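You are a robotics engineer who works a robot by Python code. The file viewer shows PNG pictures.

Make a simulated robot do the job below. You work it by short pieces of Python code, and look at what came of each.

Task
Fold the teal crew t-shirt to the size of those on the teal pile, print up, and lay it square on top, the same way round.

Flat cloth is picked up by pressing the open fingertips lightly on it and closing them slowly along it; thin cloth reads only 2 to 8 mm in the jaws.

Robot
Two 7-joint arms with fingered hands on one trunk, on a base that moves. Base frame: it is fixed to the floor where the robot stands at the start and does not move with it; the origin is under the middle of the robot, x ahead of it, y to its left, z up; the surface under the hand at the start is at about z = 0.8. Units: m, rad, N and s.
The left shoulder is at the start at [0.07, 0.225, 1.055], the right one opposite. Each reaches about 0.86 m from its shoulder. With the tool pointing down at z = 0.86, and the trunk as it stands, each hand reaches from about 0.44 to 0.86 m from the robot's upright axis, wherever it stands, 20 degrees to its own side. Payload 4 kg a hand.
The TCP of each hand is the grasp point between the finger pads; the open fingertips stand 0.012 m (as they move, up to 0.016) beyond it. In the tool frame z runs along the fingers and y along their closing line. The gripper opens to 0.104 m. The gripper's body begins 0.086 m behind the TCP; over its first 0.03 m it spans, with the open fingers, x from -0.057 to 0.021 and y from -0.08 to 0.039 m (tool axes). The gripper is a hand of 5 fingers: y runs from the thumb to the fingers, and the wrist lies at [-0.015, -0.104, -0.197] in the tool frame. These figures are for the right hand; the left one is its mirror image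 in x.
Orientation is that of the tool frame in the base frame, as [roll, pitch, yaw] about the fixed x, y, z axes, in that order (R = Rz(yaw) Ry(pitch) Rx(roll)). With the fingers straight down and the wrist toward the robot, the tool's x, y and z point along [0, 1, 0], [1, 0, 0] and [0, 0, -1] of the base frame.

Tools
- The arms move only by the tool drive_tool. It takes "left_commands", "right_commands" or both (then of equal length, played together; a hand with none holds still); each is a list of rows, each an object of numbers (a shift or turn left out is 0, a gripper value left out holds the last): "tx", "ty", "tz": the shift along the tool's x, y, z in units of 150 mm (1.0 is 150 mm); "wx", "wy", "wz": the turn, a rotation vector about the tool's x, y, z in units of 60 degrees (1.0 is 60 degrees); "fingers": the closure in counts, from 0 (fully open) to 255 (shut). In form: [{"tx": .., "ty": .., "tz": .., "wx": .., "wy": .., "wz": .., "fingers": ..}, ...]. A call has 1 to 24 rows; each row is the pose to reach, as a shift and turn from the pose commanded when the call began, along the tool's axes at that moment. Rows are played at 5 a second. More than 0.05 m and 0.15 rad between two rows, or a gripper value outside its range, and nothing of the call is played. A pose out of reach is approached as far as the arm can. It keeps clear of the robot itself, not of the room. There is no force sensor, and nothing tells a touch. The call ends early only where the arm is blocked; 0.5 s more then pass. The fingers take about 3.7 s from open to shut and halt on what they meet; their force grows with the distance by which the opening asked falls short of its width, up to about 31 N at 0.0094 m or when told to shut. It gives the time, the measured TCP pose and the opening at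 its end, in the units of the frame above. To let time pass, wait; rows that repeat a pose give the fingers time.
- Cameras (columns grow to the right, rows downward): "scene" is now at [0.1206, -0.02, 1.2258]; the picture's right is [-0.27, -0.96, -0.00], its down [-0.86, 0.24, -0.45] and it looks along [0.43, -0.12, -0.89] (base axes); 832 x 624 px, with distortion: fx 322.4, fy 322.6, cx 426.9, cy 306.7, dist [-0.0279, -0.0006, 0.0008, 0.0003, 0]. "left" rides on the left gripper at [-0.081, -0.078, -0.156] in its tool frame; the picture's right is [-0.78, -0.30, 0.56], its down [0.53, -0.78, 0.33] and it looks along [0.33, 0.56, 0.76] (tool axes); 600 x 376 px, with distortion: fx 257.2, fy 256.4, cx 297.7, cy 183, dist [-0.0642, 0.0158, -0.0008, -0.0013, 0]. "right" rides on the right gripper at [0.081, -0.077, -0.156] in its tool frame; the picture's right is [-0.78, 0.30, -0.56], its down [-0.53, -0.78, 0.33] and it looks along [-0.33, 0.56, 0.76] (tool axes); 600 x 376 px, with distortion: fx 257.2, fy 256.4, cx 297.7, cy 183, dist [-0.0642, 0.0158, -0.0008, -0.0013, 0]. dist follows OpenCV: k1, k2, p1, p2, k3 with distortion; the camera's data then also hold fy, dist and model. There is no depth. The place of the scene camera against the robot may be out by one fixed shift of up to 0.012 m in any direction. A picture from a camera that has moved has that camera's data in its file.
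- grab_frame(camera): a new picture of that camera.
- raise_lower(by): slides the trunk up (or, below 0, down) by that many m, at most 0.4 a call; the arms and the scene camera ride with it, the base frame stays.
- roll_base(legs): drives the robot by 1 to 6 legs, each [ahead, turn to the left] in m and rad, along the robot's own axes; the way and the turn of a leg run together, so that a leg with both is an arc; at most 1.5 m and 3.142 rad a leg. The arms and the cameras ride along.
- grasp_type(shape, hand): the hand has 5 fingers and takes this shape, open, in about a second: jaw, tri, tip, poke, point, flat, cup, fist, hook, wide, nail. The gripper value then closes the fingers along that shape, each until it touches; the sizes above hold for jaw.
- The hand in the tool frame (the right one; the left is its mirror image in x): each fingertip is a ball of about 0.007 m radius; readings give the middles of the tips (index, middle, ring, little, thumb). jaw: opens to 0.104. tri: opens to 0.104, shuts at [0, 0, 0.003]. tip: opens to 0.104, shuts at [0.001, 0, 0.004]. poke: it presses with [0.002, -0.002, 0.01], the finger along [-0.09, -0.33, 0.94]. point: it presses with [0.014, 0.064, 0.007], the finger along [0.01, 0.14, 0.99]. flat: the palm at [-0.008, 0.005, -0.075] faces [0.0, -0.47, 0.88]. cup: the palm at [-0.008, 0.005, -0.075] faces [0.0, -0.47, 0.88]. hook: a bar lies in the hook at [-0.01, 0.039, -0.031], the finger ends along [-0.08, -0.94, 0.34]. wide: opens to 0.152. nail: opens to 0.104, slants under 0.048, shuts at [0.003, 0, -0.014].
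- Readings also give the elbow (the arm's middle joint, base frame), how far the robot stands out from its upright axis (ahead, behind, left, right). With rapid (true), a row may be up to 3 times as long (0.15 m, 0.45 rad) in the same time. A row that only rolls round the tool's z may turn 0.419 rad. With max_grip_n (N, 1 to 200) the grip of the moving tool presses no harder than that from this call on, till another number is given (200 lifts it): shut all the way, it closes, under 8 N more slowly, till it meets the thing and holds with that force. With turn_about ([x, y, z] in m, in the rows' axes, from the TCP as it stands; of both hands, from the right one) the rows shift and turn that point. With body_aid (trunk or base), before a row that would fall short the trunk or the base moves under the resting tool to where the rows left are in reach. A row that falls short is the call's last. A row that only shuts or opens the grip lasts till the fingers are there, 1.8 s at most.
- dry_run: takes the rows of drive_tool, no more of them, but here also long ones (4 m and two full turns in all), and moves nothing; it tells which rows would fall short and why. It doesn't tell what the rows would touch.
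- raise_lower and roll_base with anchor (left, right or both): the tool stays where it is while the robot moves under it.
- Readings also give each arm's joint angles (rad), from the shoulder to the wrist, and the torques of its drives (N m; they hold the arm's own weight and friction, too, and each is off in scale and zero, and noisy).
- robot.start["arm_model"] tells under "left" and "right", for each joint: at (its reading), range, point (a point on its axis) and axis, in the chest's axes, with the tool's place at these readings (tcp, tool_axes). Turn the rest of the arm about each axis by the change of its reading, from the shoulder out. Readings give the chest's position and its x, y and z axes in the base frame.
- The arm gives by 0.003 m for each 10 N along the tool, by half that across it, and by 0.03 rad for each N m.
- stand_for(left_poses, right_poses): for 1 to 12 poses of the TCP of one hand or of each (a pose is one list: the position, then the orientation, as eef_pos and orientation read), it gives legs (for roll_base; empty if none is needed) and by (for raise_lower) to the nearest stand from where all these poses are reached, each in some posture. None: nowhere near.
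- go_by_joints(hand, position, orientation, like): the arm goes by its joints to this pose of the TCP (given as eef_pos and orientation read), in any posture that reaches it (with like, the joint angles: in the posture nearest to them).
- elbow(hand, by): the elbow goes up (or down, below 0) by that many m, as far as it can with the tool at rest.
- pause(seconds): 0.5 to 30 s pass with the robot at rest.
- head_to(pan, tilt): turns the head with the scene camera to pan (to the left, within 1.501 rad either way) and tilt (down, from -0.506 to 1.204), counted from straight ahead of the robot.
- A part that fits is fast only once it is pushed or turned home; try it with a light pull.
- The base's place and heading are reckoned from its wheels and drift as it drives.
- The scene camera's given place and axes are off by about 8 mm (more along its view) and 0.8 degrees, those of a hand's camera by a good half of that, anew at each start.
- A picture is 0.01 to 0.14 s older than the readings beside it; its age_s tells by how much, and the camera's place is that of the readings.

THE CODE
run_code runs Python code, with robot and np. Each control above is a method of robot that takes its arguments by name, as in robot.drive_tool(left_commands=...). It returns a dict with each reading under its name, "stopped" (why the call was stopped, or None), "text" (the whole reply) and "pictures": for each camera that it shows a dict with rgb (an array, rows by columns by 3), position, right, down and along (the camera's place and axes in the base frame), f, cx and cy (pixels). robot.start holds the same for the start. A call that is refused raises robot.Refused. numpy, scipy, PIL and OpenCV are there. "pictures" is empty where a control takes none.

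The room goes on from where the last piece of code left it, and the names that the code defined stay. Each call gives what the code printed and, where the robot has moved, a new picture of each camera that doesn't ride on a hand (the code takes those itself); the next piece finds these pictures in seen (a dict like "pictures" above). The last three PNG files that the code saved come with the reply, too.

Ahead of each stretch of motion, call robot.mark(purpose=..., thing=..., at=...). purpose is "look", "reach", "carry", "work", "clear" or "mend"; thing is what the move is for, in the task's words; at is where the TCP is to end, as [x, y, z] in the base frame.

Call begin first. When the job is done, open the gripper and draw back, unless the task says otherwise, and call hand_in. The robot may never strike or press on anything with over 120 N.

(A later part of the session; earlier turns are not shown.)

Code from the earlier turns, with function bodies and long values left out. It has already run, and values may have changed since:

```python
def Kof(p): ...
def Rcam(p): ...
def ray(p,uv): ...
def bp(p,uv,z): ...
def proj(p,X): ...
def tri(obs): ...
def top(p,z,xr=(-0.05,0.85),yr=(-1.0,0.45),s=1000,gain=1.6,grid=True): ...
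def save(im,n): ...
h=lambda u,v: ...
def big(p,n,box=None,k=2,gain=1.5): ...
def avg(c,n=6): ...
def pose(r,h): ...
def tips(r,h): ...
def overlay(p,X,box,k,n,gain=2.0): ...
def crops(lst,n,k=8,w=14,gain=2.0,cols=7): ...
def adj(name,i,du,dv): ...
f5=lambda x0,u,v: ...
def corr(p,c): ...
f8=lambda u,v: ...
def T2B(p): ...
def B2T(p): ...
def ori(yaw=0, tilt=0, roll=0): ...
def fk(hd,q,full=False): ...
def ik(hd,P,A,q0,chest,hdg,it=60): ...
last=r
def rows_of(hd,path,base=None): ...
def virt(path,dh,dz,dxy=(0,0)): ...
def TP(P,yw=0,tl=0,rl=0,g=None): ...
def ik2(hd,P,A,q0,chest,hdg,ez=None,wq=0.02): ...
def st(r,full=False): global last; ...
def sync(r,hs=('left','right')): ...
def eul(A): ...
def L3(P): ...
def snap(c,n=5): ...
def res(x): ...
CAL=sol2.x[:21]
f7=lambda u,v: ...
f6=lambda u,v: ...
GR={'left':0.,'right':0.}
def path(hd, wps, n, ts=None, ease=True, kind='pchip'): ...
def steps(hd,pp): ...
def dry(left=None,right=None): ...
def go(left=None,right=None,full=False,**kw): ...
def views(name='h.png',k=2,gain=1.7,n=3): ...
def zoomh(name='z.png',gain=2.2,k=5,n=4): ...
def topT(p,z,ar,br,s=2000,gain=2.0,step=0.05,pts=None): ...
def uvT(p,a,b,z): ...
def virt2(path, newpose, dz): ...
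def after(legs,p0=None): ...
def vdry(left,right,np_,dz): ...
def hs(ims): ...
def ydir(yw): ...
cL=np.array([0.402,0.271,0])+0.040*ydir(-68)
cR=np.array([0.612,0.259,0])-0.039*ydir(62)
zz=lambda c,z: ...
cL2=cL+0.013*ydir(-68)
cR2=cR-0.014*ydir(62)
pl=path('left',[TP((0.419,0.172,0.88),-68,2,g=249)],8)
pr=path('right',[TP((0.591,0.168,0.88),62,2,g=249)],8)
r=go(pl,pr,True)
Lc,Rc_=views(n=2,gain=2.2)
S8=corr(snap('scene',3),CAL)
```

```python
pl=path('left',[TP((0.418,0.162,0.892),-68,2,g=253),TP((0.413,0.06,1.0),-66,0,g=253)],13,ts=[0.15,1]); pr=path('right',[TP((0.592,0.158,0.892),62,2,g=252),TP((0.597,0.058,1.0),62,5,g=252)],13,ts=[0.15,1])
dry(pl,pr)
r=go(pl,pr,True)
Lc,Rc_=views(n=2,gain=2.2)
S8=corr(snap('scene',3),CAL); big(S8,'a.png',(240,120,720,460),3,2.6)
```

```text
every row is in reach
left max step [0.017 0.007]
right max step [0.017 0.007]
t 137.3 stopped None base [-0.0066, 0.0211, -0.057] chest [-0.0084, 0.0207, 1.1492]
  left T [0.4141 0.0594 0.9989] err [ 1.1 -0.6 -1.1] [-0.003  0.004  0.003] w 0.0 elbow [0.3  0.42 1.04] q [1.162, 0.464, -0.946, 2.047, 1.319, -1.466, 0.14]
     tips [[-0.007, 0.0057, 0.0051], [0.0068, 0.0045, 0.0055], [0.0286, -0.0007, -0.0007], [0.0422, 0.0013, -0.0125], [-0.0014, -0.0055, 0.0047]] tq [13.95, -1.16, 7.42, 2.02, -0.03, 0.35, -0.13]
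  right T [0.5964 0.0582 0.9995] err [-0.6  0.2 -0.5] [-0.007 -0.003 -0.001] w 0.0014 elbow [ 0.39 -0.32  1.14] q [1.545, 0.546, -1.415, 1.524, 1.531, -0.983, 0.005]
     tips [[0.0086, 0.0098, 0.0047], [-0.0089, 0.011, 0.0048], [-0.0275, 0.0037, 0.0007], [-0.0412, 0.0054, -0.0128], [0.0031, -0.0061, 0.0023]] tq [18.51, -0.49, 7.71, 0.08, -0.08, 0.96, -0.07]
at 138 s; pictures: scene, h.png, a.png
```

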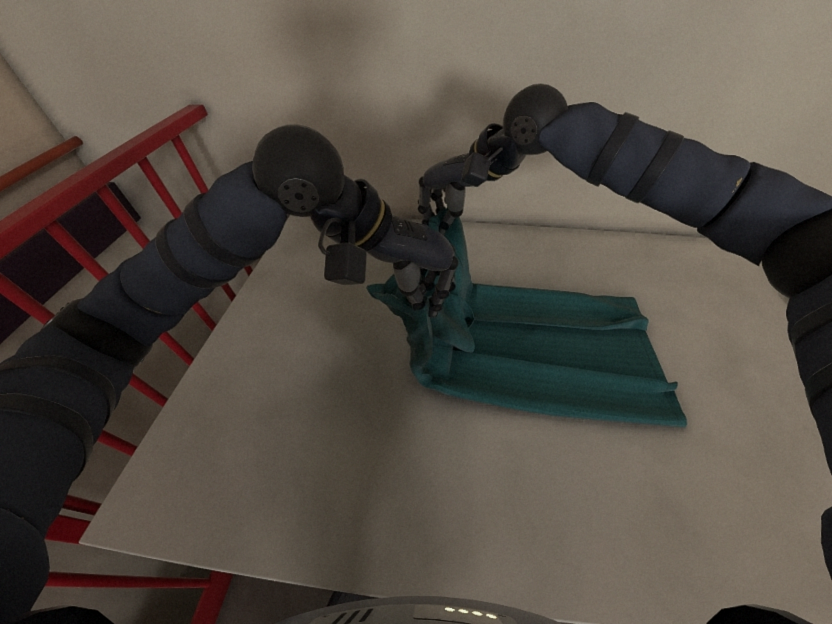

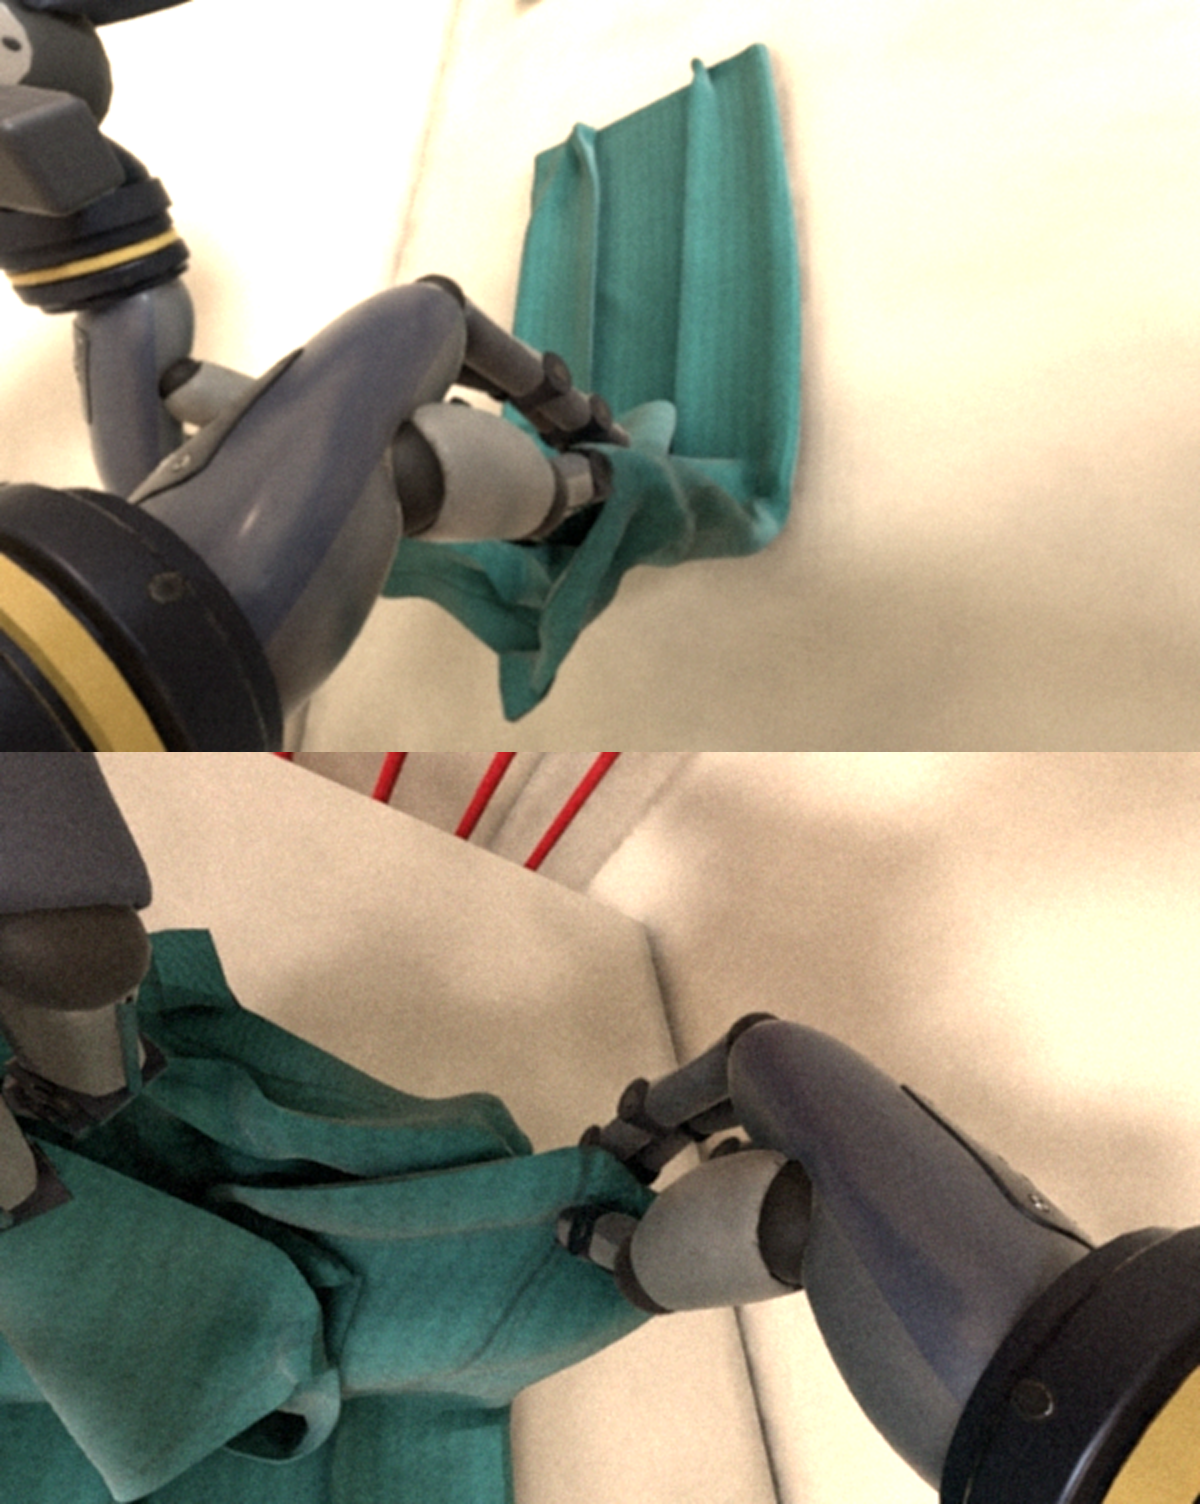

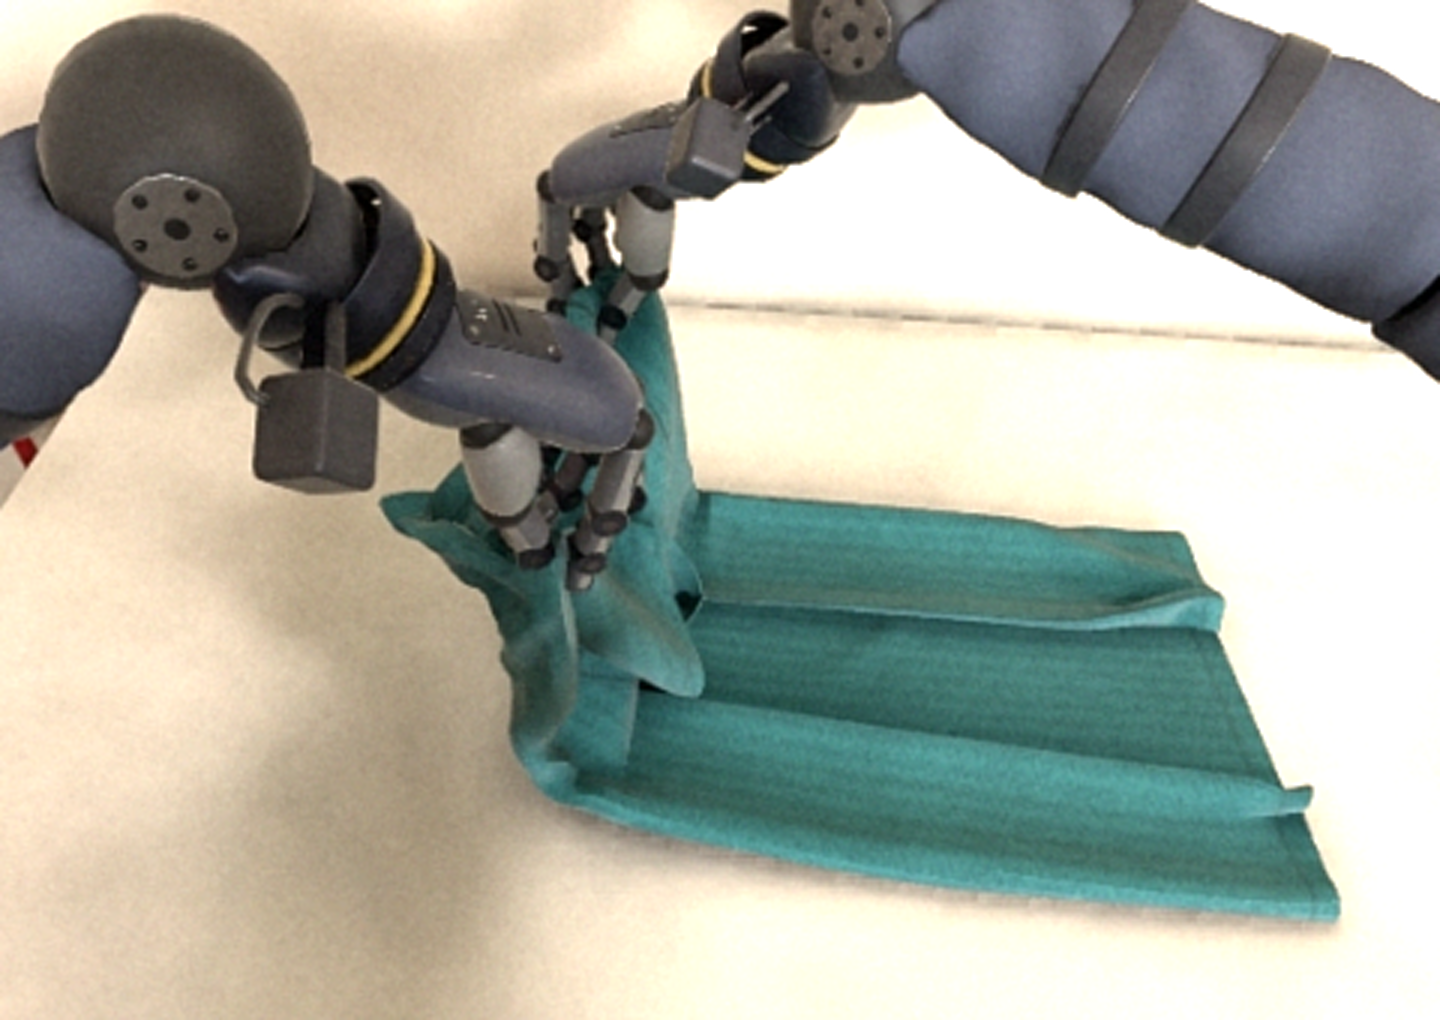

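```python
big(Lc,'a.png',(170,170,420,376),5,2.3); big(Rc_,'b.png',(0,60,340,376),4,2.6); big(S8,'c.png',(350,250,500,410),8,2.8)
for uvR in (h(207,178),h(150,181),h(240,253)):
    X,e=tri([(Lc,h(513,720)),(S8,(367.5,287.5)),(Rc_,uvR)]); print(B2T(X),e)
```

```text
[0.4704 0.1583 0.9709] [0.0018, 0.0015, 0.0032]
[0.4593 0.152  0.98  ] [0.002, 0.0016, 0.0036]
[0.487  0.1606 0.9472] [0.0036, 0.0053, 0.0089]
at 138 s; pictures: a.png, b.png, c.png
```

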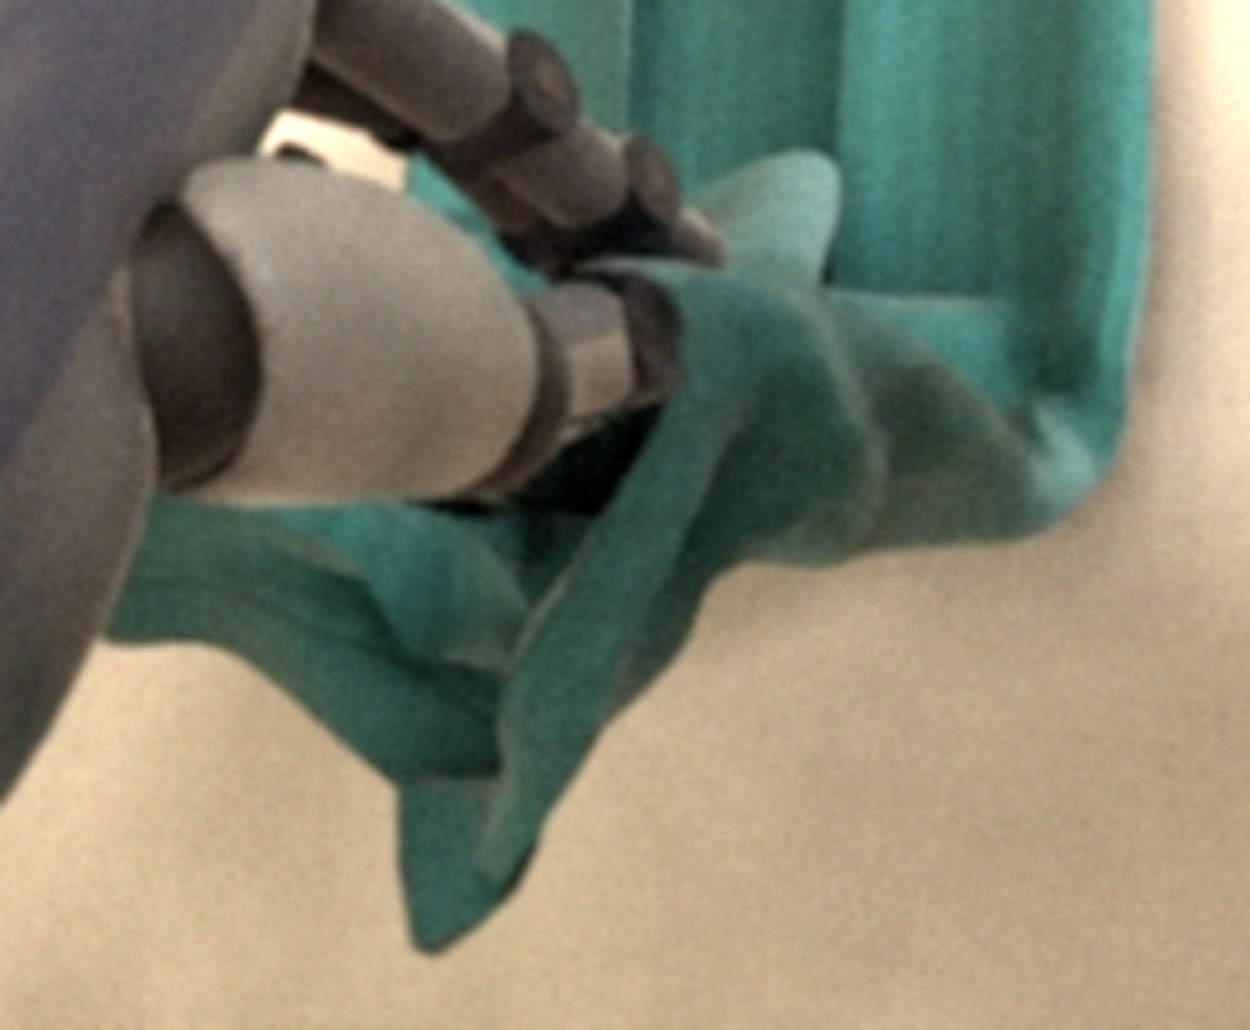

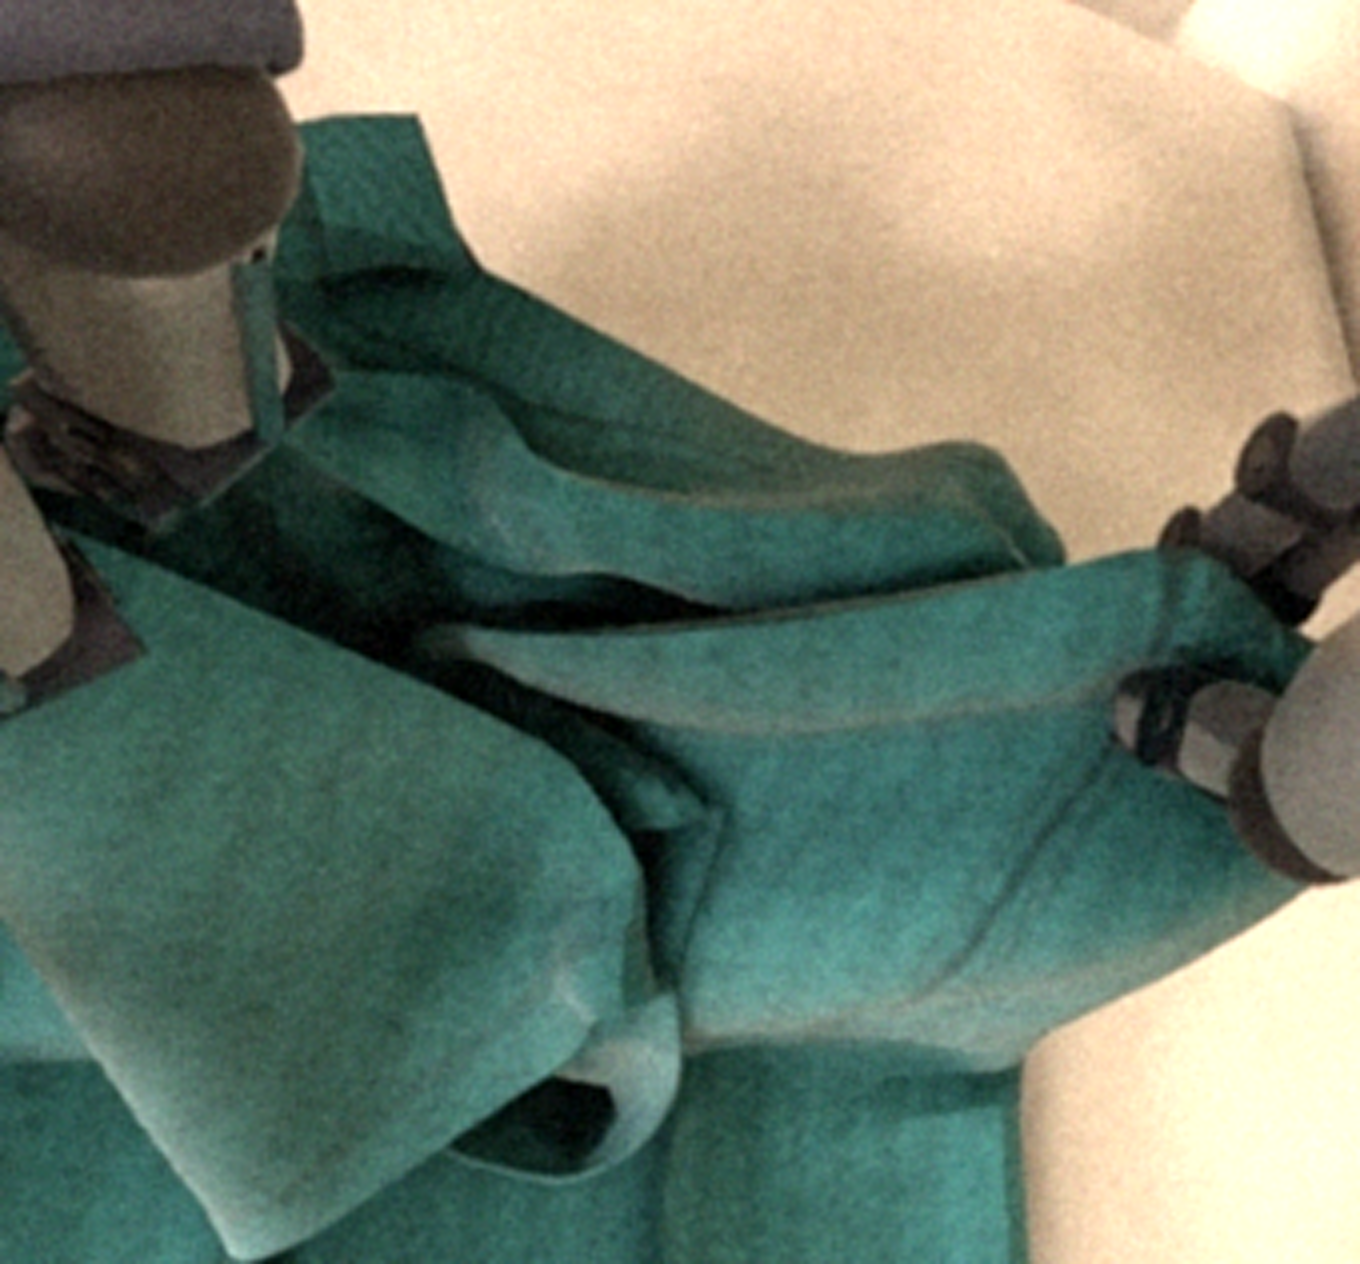

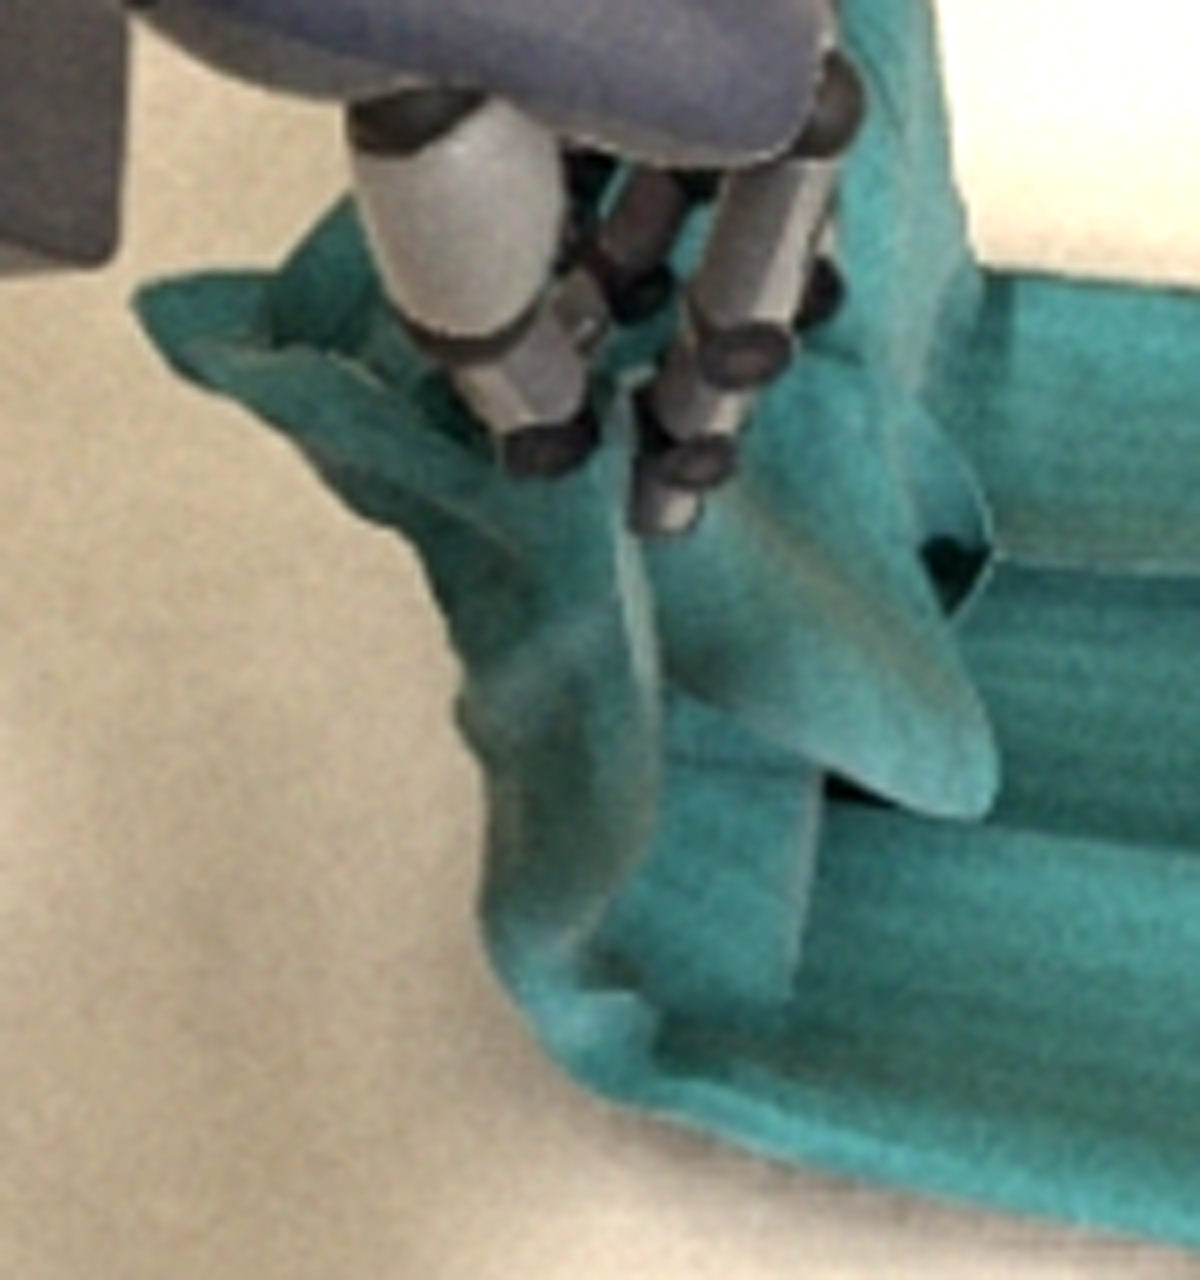

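```python
robot.mark(purpose="mend",thing="near shoulder corner of the teal t-shirt",at=L3(T2B((0.40,0.20,0.845))))
pl=path('left',[TP((0.396,0.115,0.945),-68,2),TP((0.388,0.175,0.885),-70,3),TP((0.398,0.208,0.85),-70,3)],14)
pr=path('right',[TP((0.598,0.112,0.945),62,3),TP((0.598,0.172,0.885),62,1),TP((0.597,0.206,0.85),62,0)],14)
dry(pl,pr)
r=go(pl,pr)
Lc,Rc_=views(n=2,gain=2.2)
S8=corr(snap('scene',3),CAL); big(S8,'a.png',(240,200,560,440),5,2.8)
```

```text
every row is in reach
left max step [0.019 0.011]
right max step [0.019 0.008]
t 141.1 stopped None base [-0.0066, 0.0211, -0.057] chest [-0.008, 0.0214, 1.1511]
  left T [0.3982 0.2078 0.8489] err [ 0.2 -0.2 -1.1] [-0.001  0.002  0.003] w 0.0 elbow [0.14 0.53 1.  ] q [0.703, 0.955, -0.881, 2.058, 1.44, -1.087, -0.487]
  right T [0.597  0.2059 0.8487] err [ 0.  -0.1 -1.3] [-0.004 -0.003  0.001] w 0.0014 elbow [ 0.4  -0.16  1.08] q [1.353, 0.059, -1.545, 1.044, 1.354, -0.831, 0.028]
at 141 s; pictures: scene, h.png, a.png
```

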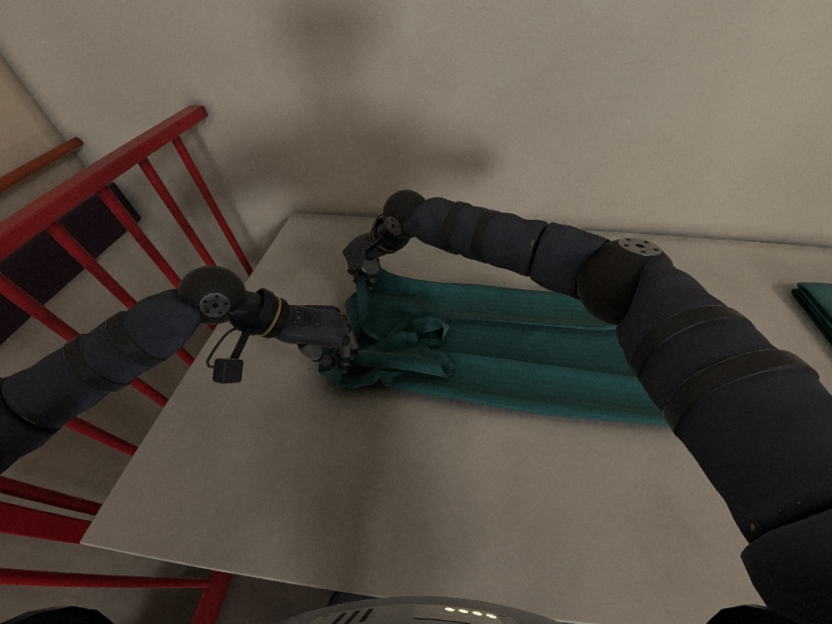

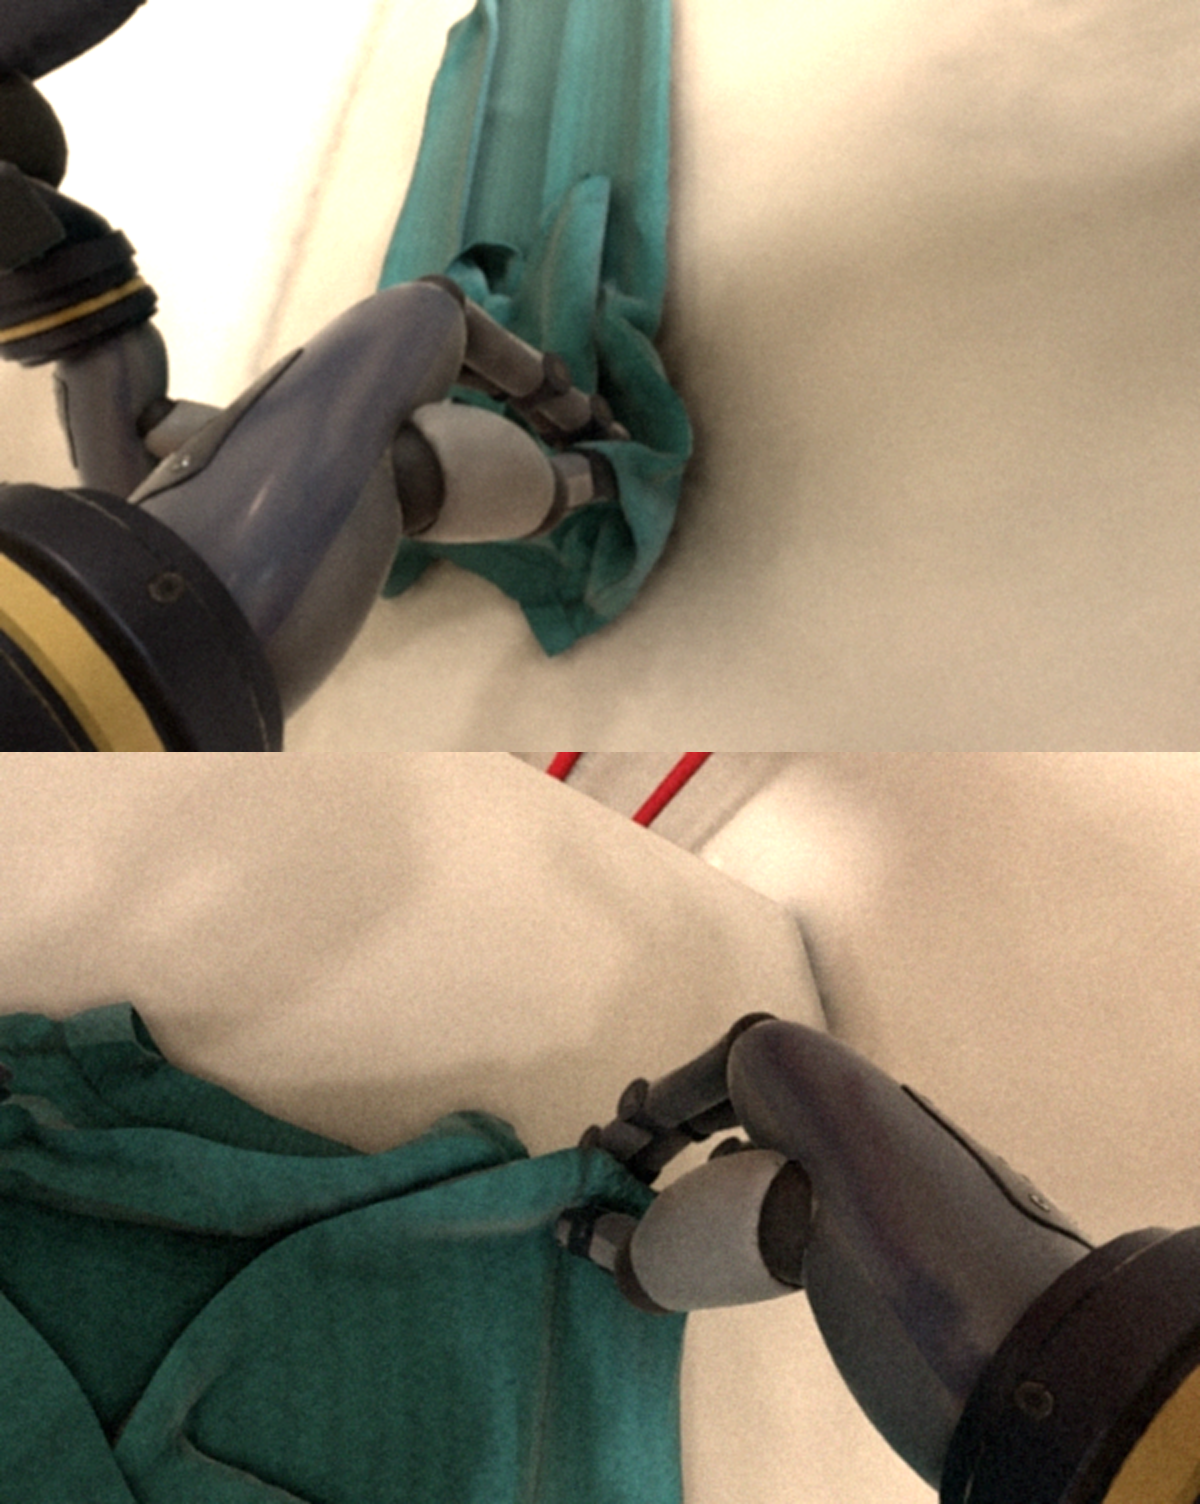

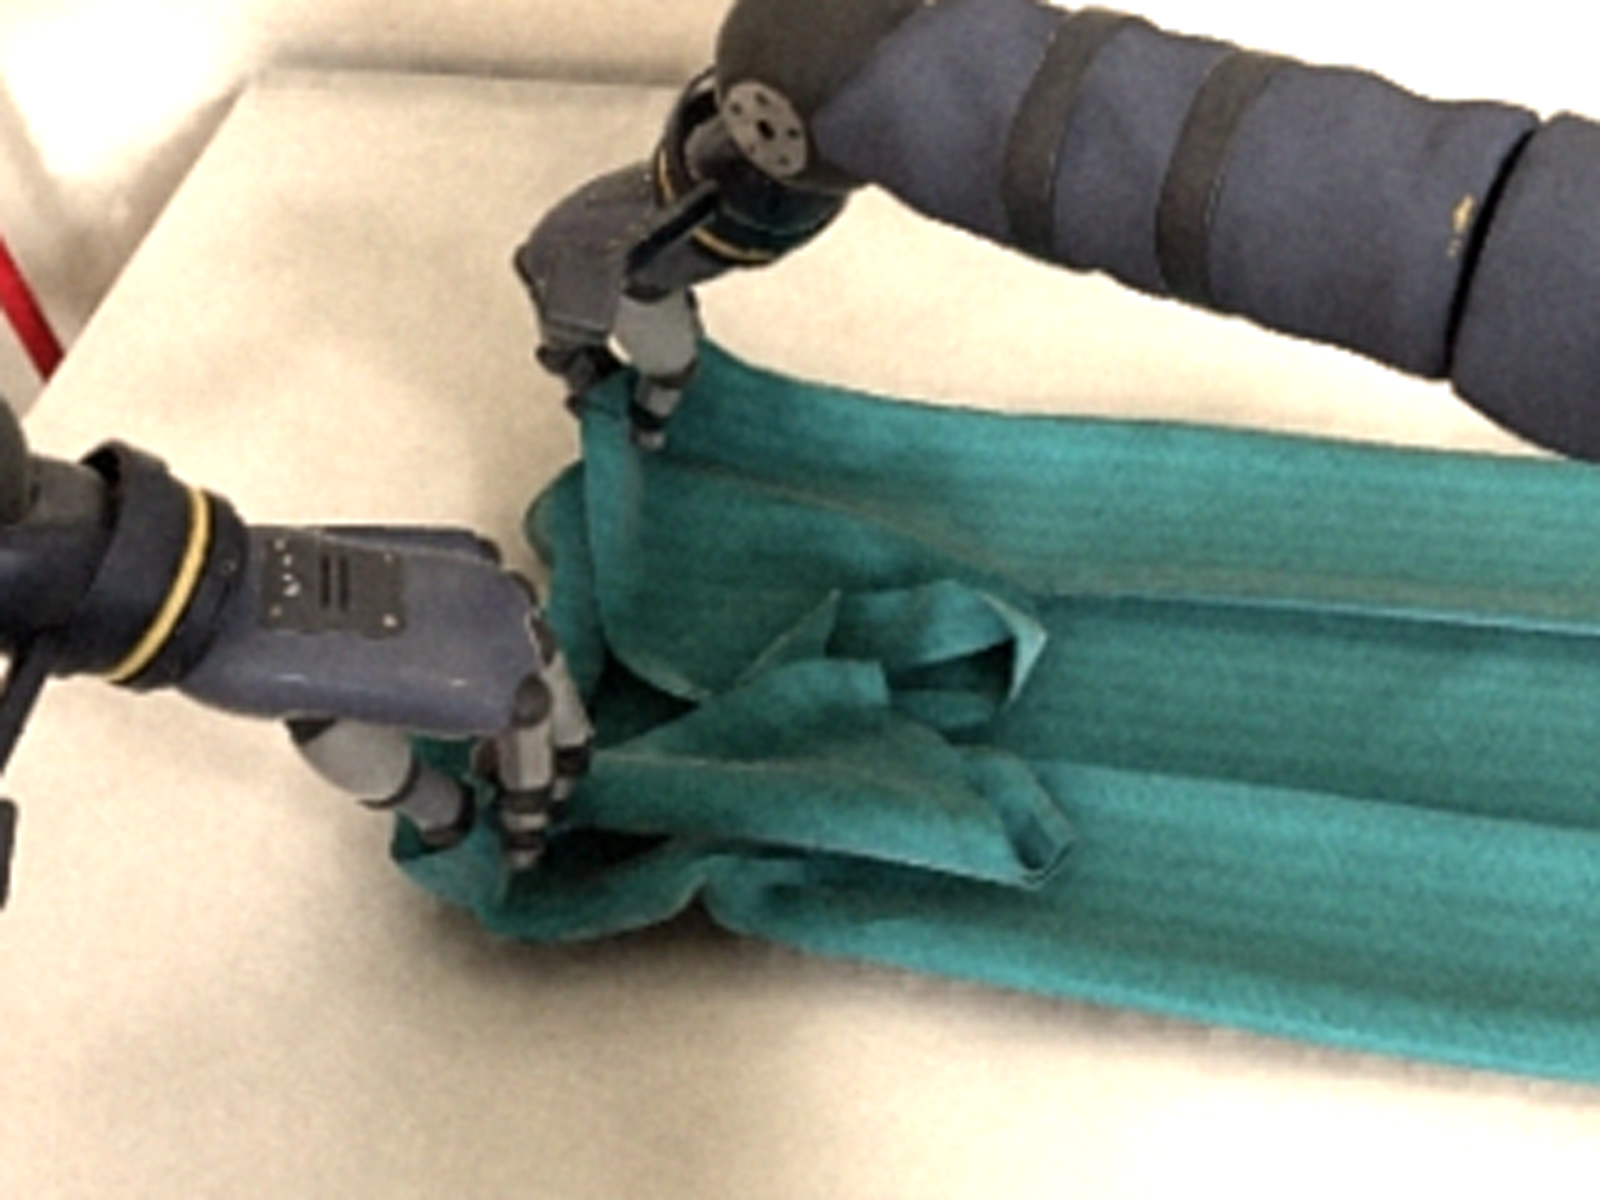

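```python
pl=path('left',[TP((0.41,0.24,0.835),-74,3),TP((0.425,0.262,0.824),-78,3)],9)
pr=path('right',[TP((0.597,0.228,0.835),62,0),TP((0.597,0.243,0.826),62,0)],9)
dry(pl,pr)
r=go(pl,pr)
Lc,Rc_=views(n=2,gain=2.2)
S8=corr(snap('scene',3),CAL); big(S8,'a.png',(240,200,560,440),5,2.8)
```

```text
every row is in reach
left max step [0.009 0.02 ]
right max step [0.006 0.   ]
t 143.5 stopped None base [-0.0066, 0.0211, -0.057] chest [-0.0085, 0.021, 1.1511]
  left T [0.4243 0.2611 0.8229] err [-0.7 -0.9 -1.1] [-0.004  0.007  0.006] w 0.0 elbow [0.14 0.53 1.  ] q [0.7, 0.951, -0.855, 1.812, 1.646, -1.161, -0.895]
  right T [0.5966 0.2428 0.8256] err [-0.4 -0.2 -0.4] [-0.004 -0.003  0.003] w 0.0014 elbow [ 0.39 -0.11  1.07] q [1.309, -0.084, -1.534, 0.846, 1.356, -0.799, -0.04]
at 144 s; pictures: scene, h.png, a.png
```

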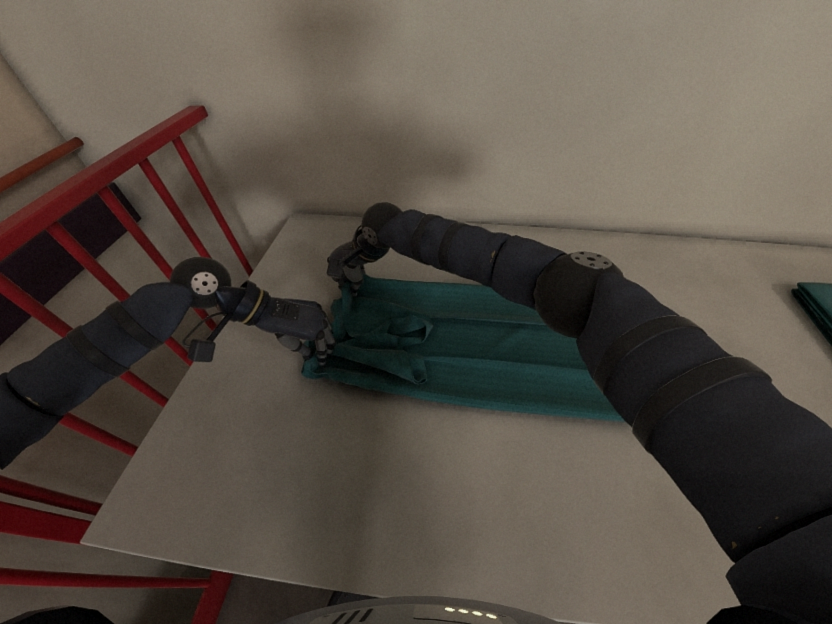

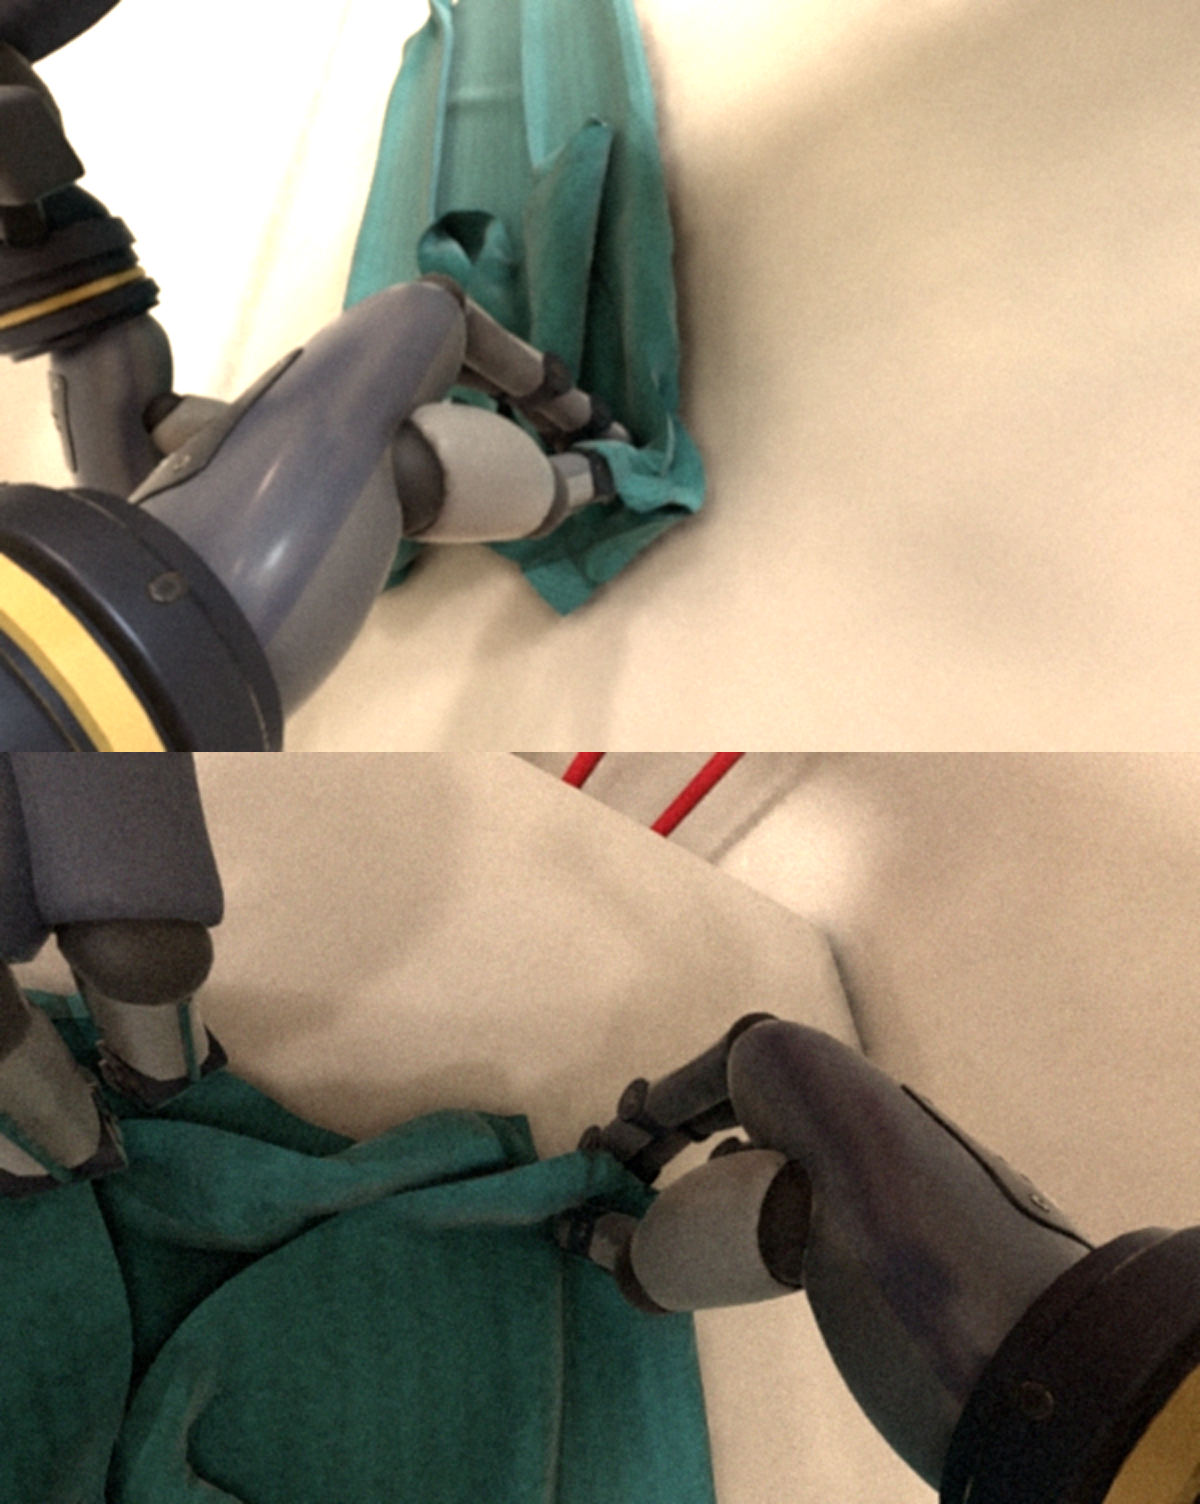

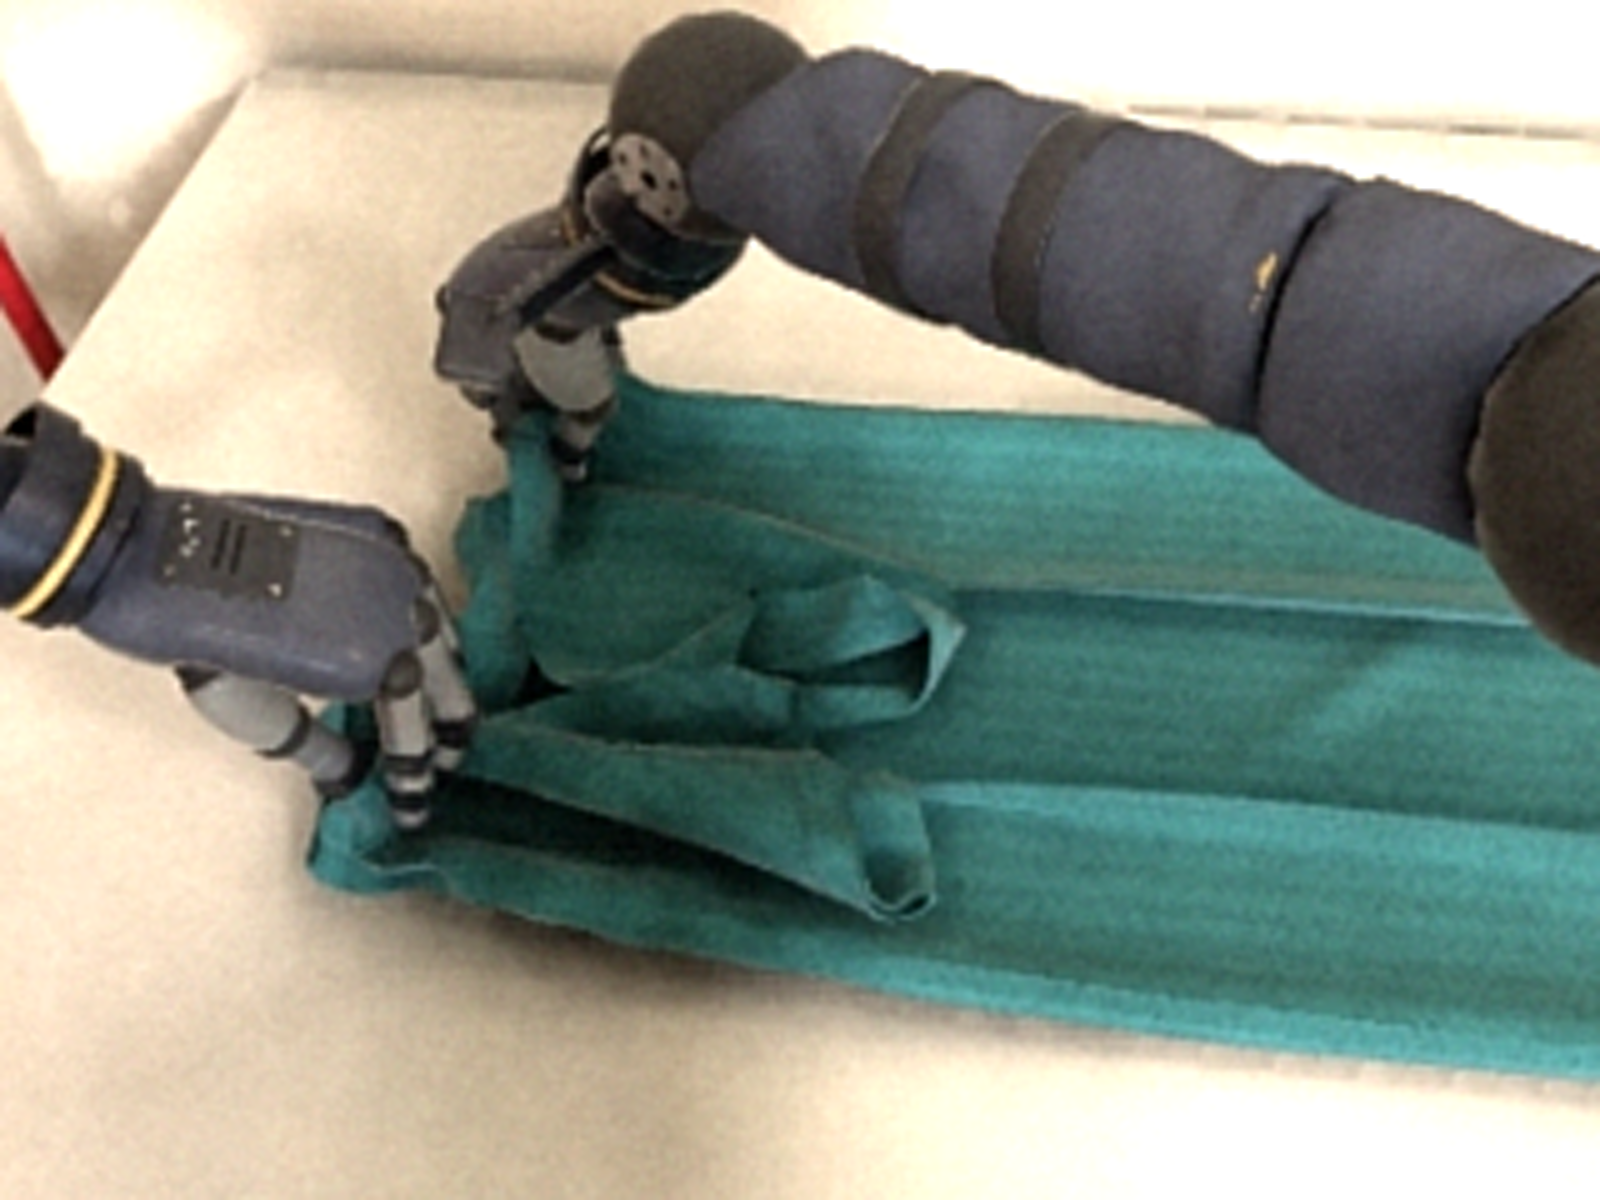

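```python
import inspect
p=snap('scene',3)
big(p,'s.png',(0,0,832,624),1.6,1.3)
print(GR)
```

```text
{'left': np.float64(253.0), 'right': np.float64(252.0)}
at 144 s; pictures: s.png
```

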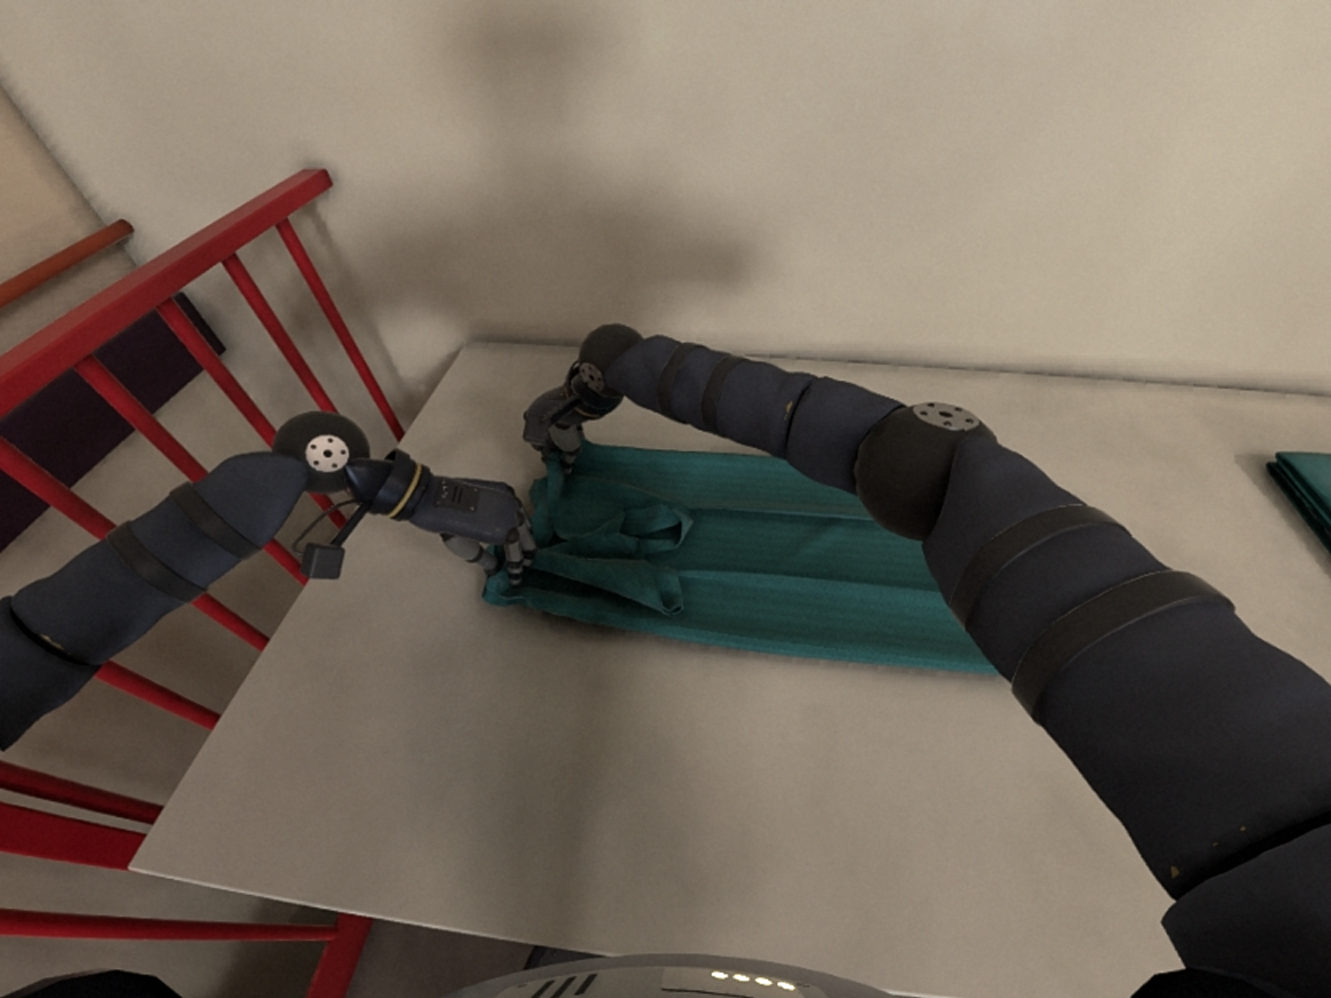

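```python
p=corr(snap('scene',8),CAL)
big(p,'s.png',(280,250,480,420),6,2.4)
ps=views(n=4,gain=2.0)
save(topT(p,0.808,(0.28,0.72),(-0.15,0.38),2200,2.4),'t.png')
st(last,True)
```

```text
t 143.5 stopped None base [-0.0066, 0.0211, -0.057] chest [-0.0085, 0.021, 1.1511]
  left T [0.4243 0.2611 0.8229] err [-0.7 -0.9 -1.1] [-0.004  0.007  0.006] w 0.0 elbow [0.14 0.53 1.  ] q [0.7, 0.951, -0.855, 1.812, 1.646, -1.161, -0.895]
     tips [[-0.007, 0.0057, 0.0051], [0.0068, 0.0045, 0.0055], [0.0286, -0.0007, -0.0007], [0.0422, 0.0013, -0.0125], [-0.0014, -0.0055, 0.0047]] tq [11.26, 4.73, 7.79, 2.6, 0.42, -0.01, -0.16]
  right T [0.5966 0.2428 0.8256] err [-0.4 -0.2 -0.4] [-0.004 -0.003  0.003] w 0.0014 elbow [ 0.39 -0.11  1.07] q [1.309, -0.084, -1.534, 0.846, 1.356, -0.799, -0.04]
     tips [[0.0086, 0.0098, 0.0047], [-0.0089, 0.011, 0.0048], [-0.0275, 0.0037, 0.0007], [-0.0412, 0.0054, -0.0128], [0.0031, -0.0061, 0.0023]] tq [18.45, -2.21, 4.98, 1.22, 0.1, 0.78, -0.08]
at 144 s; pictures: s.png, h.png, t.png
```

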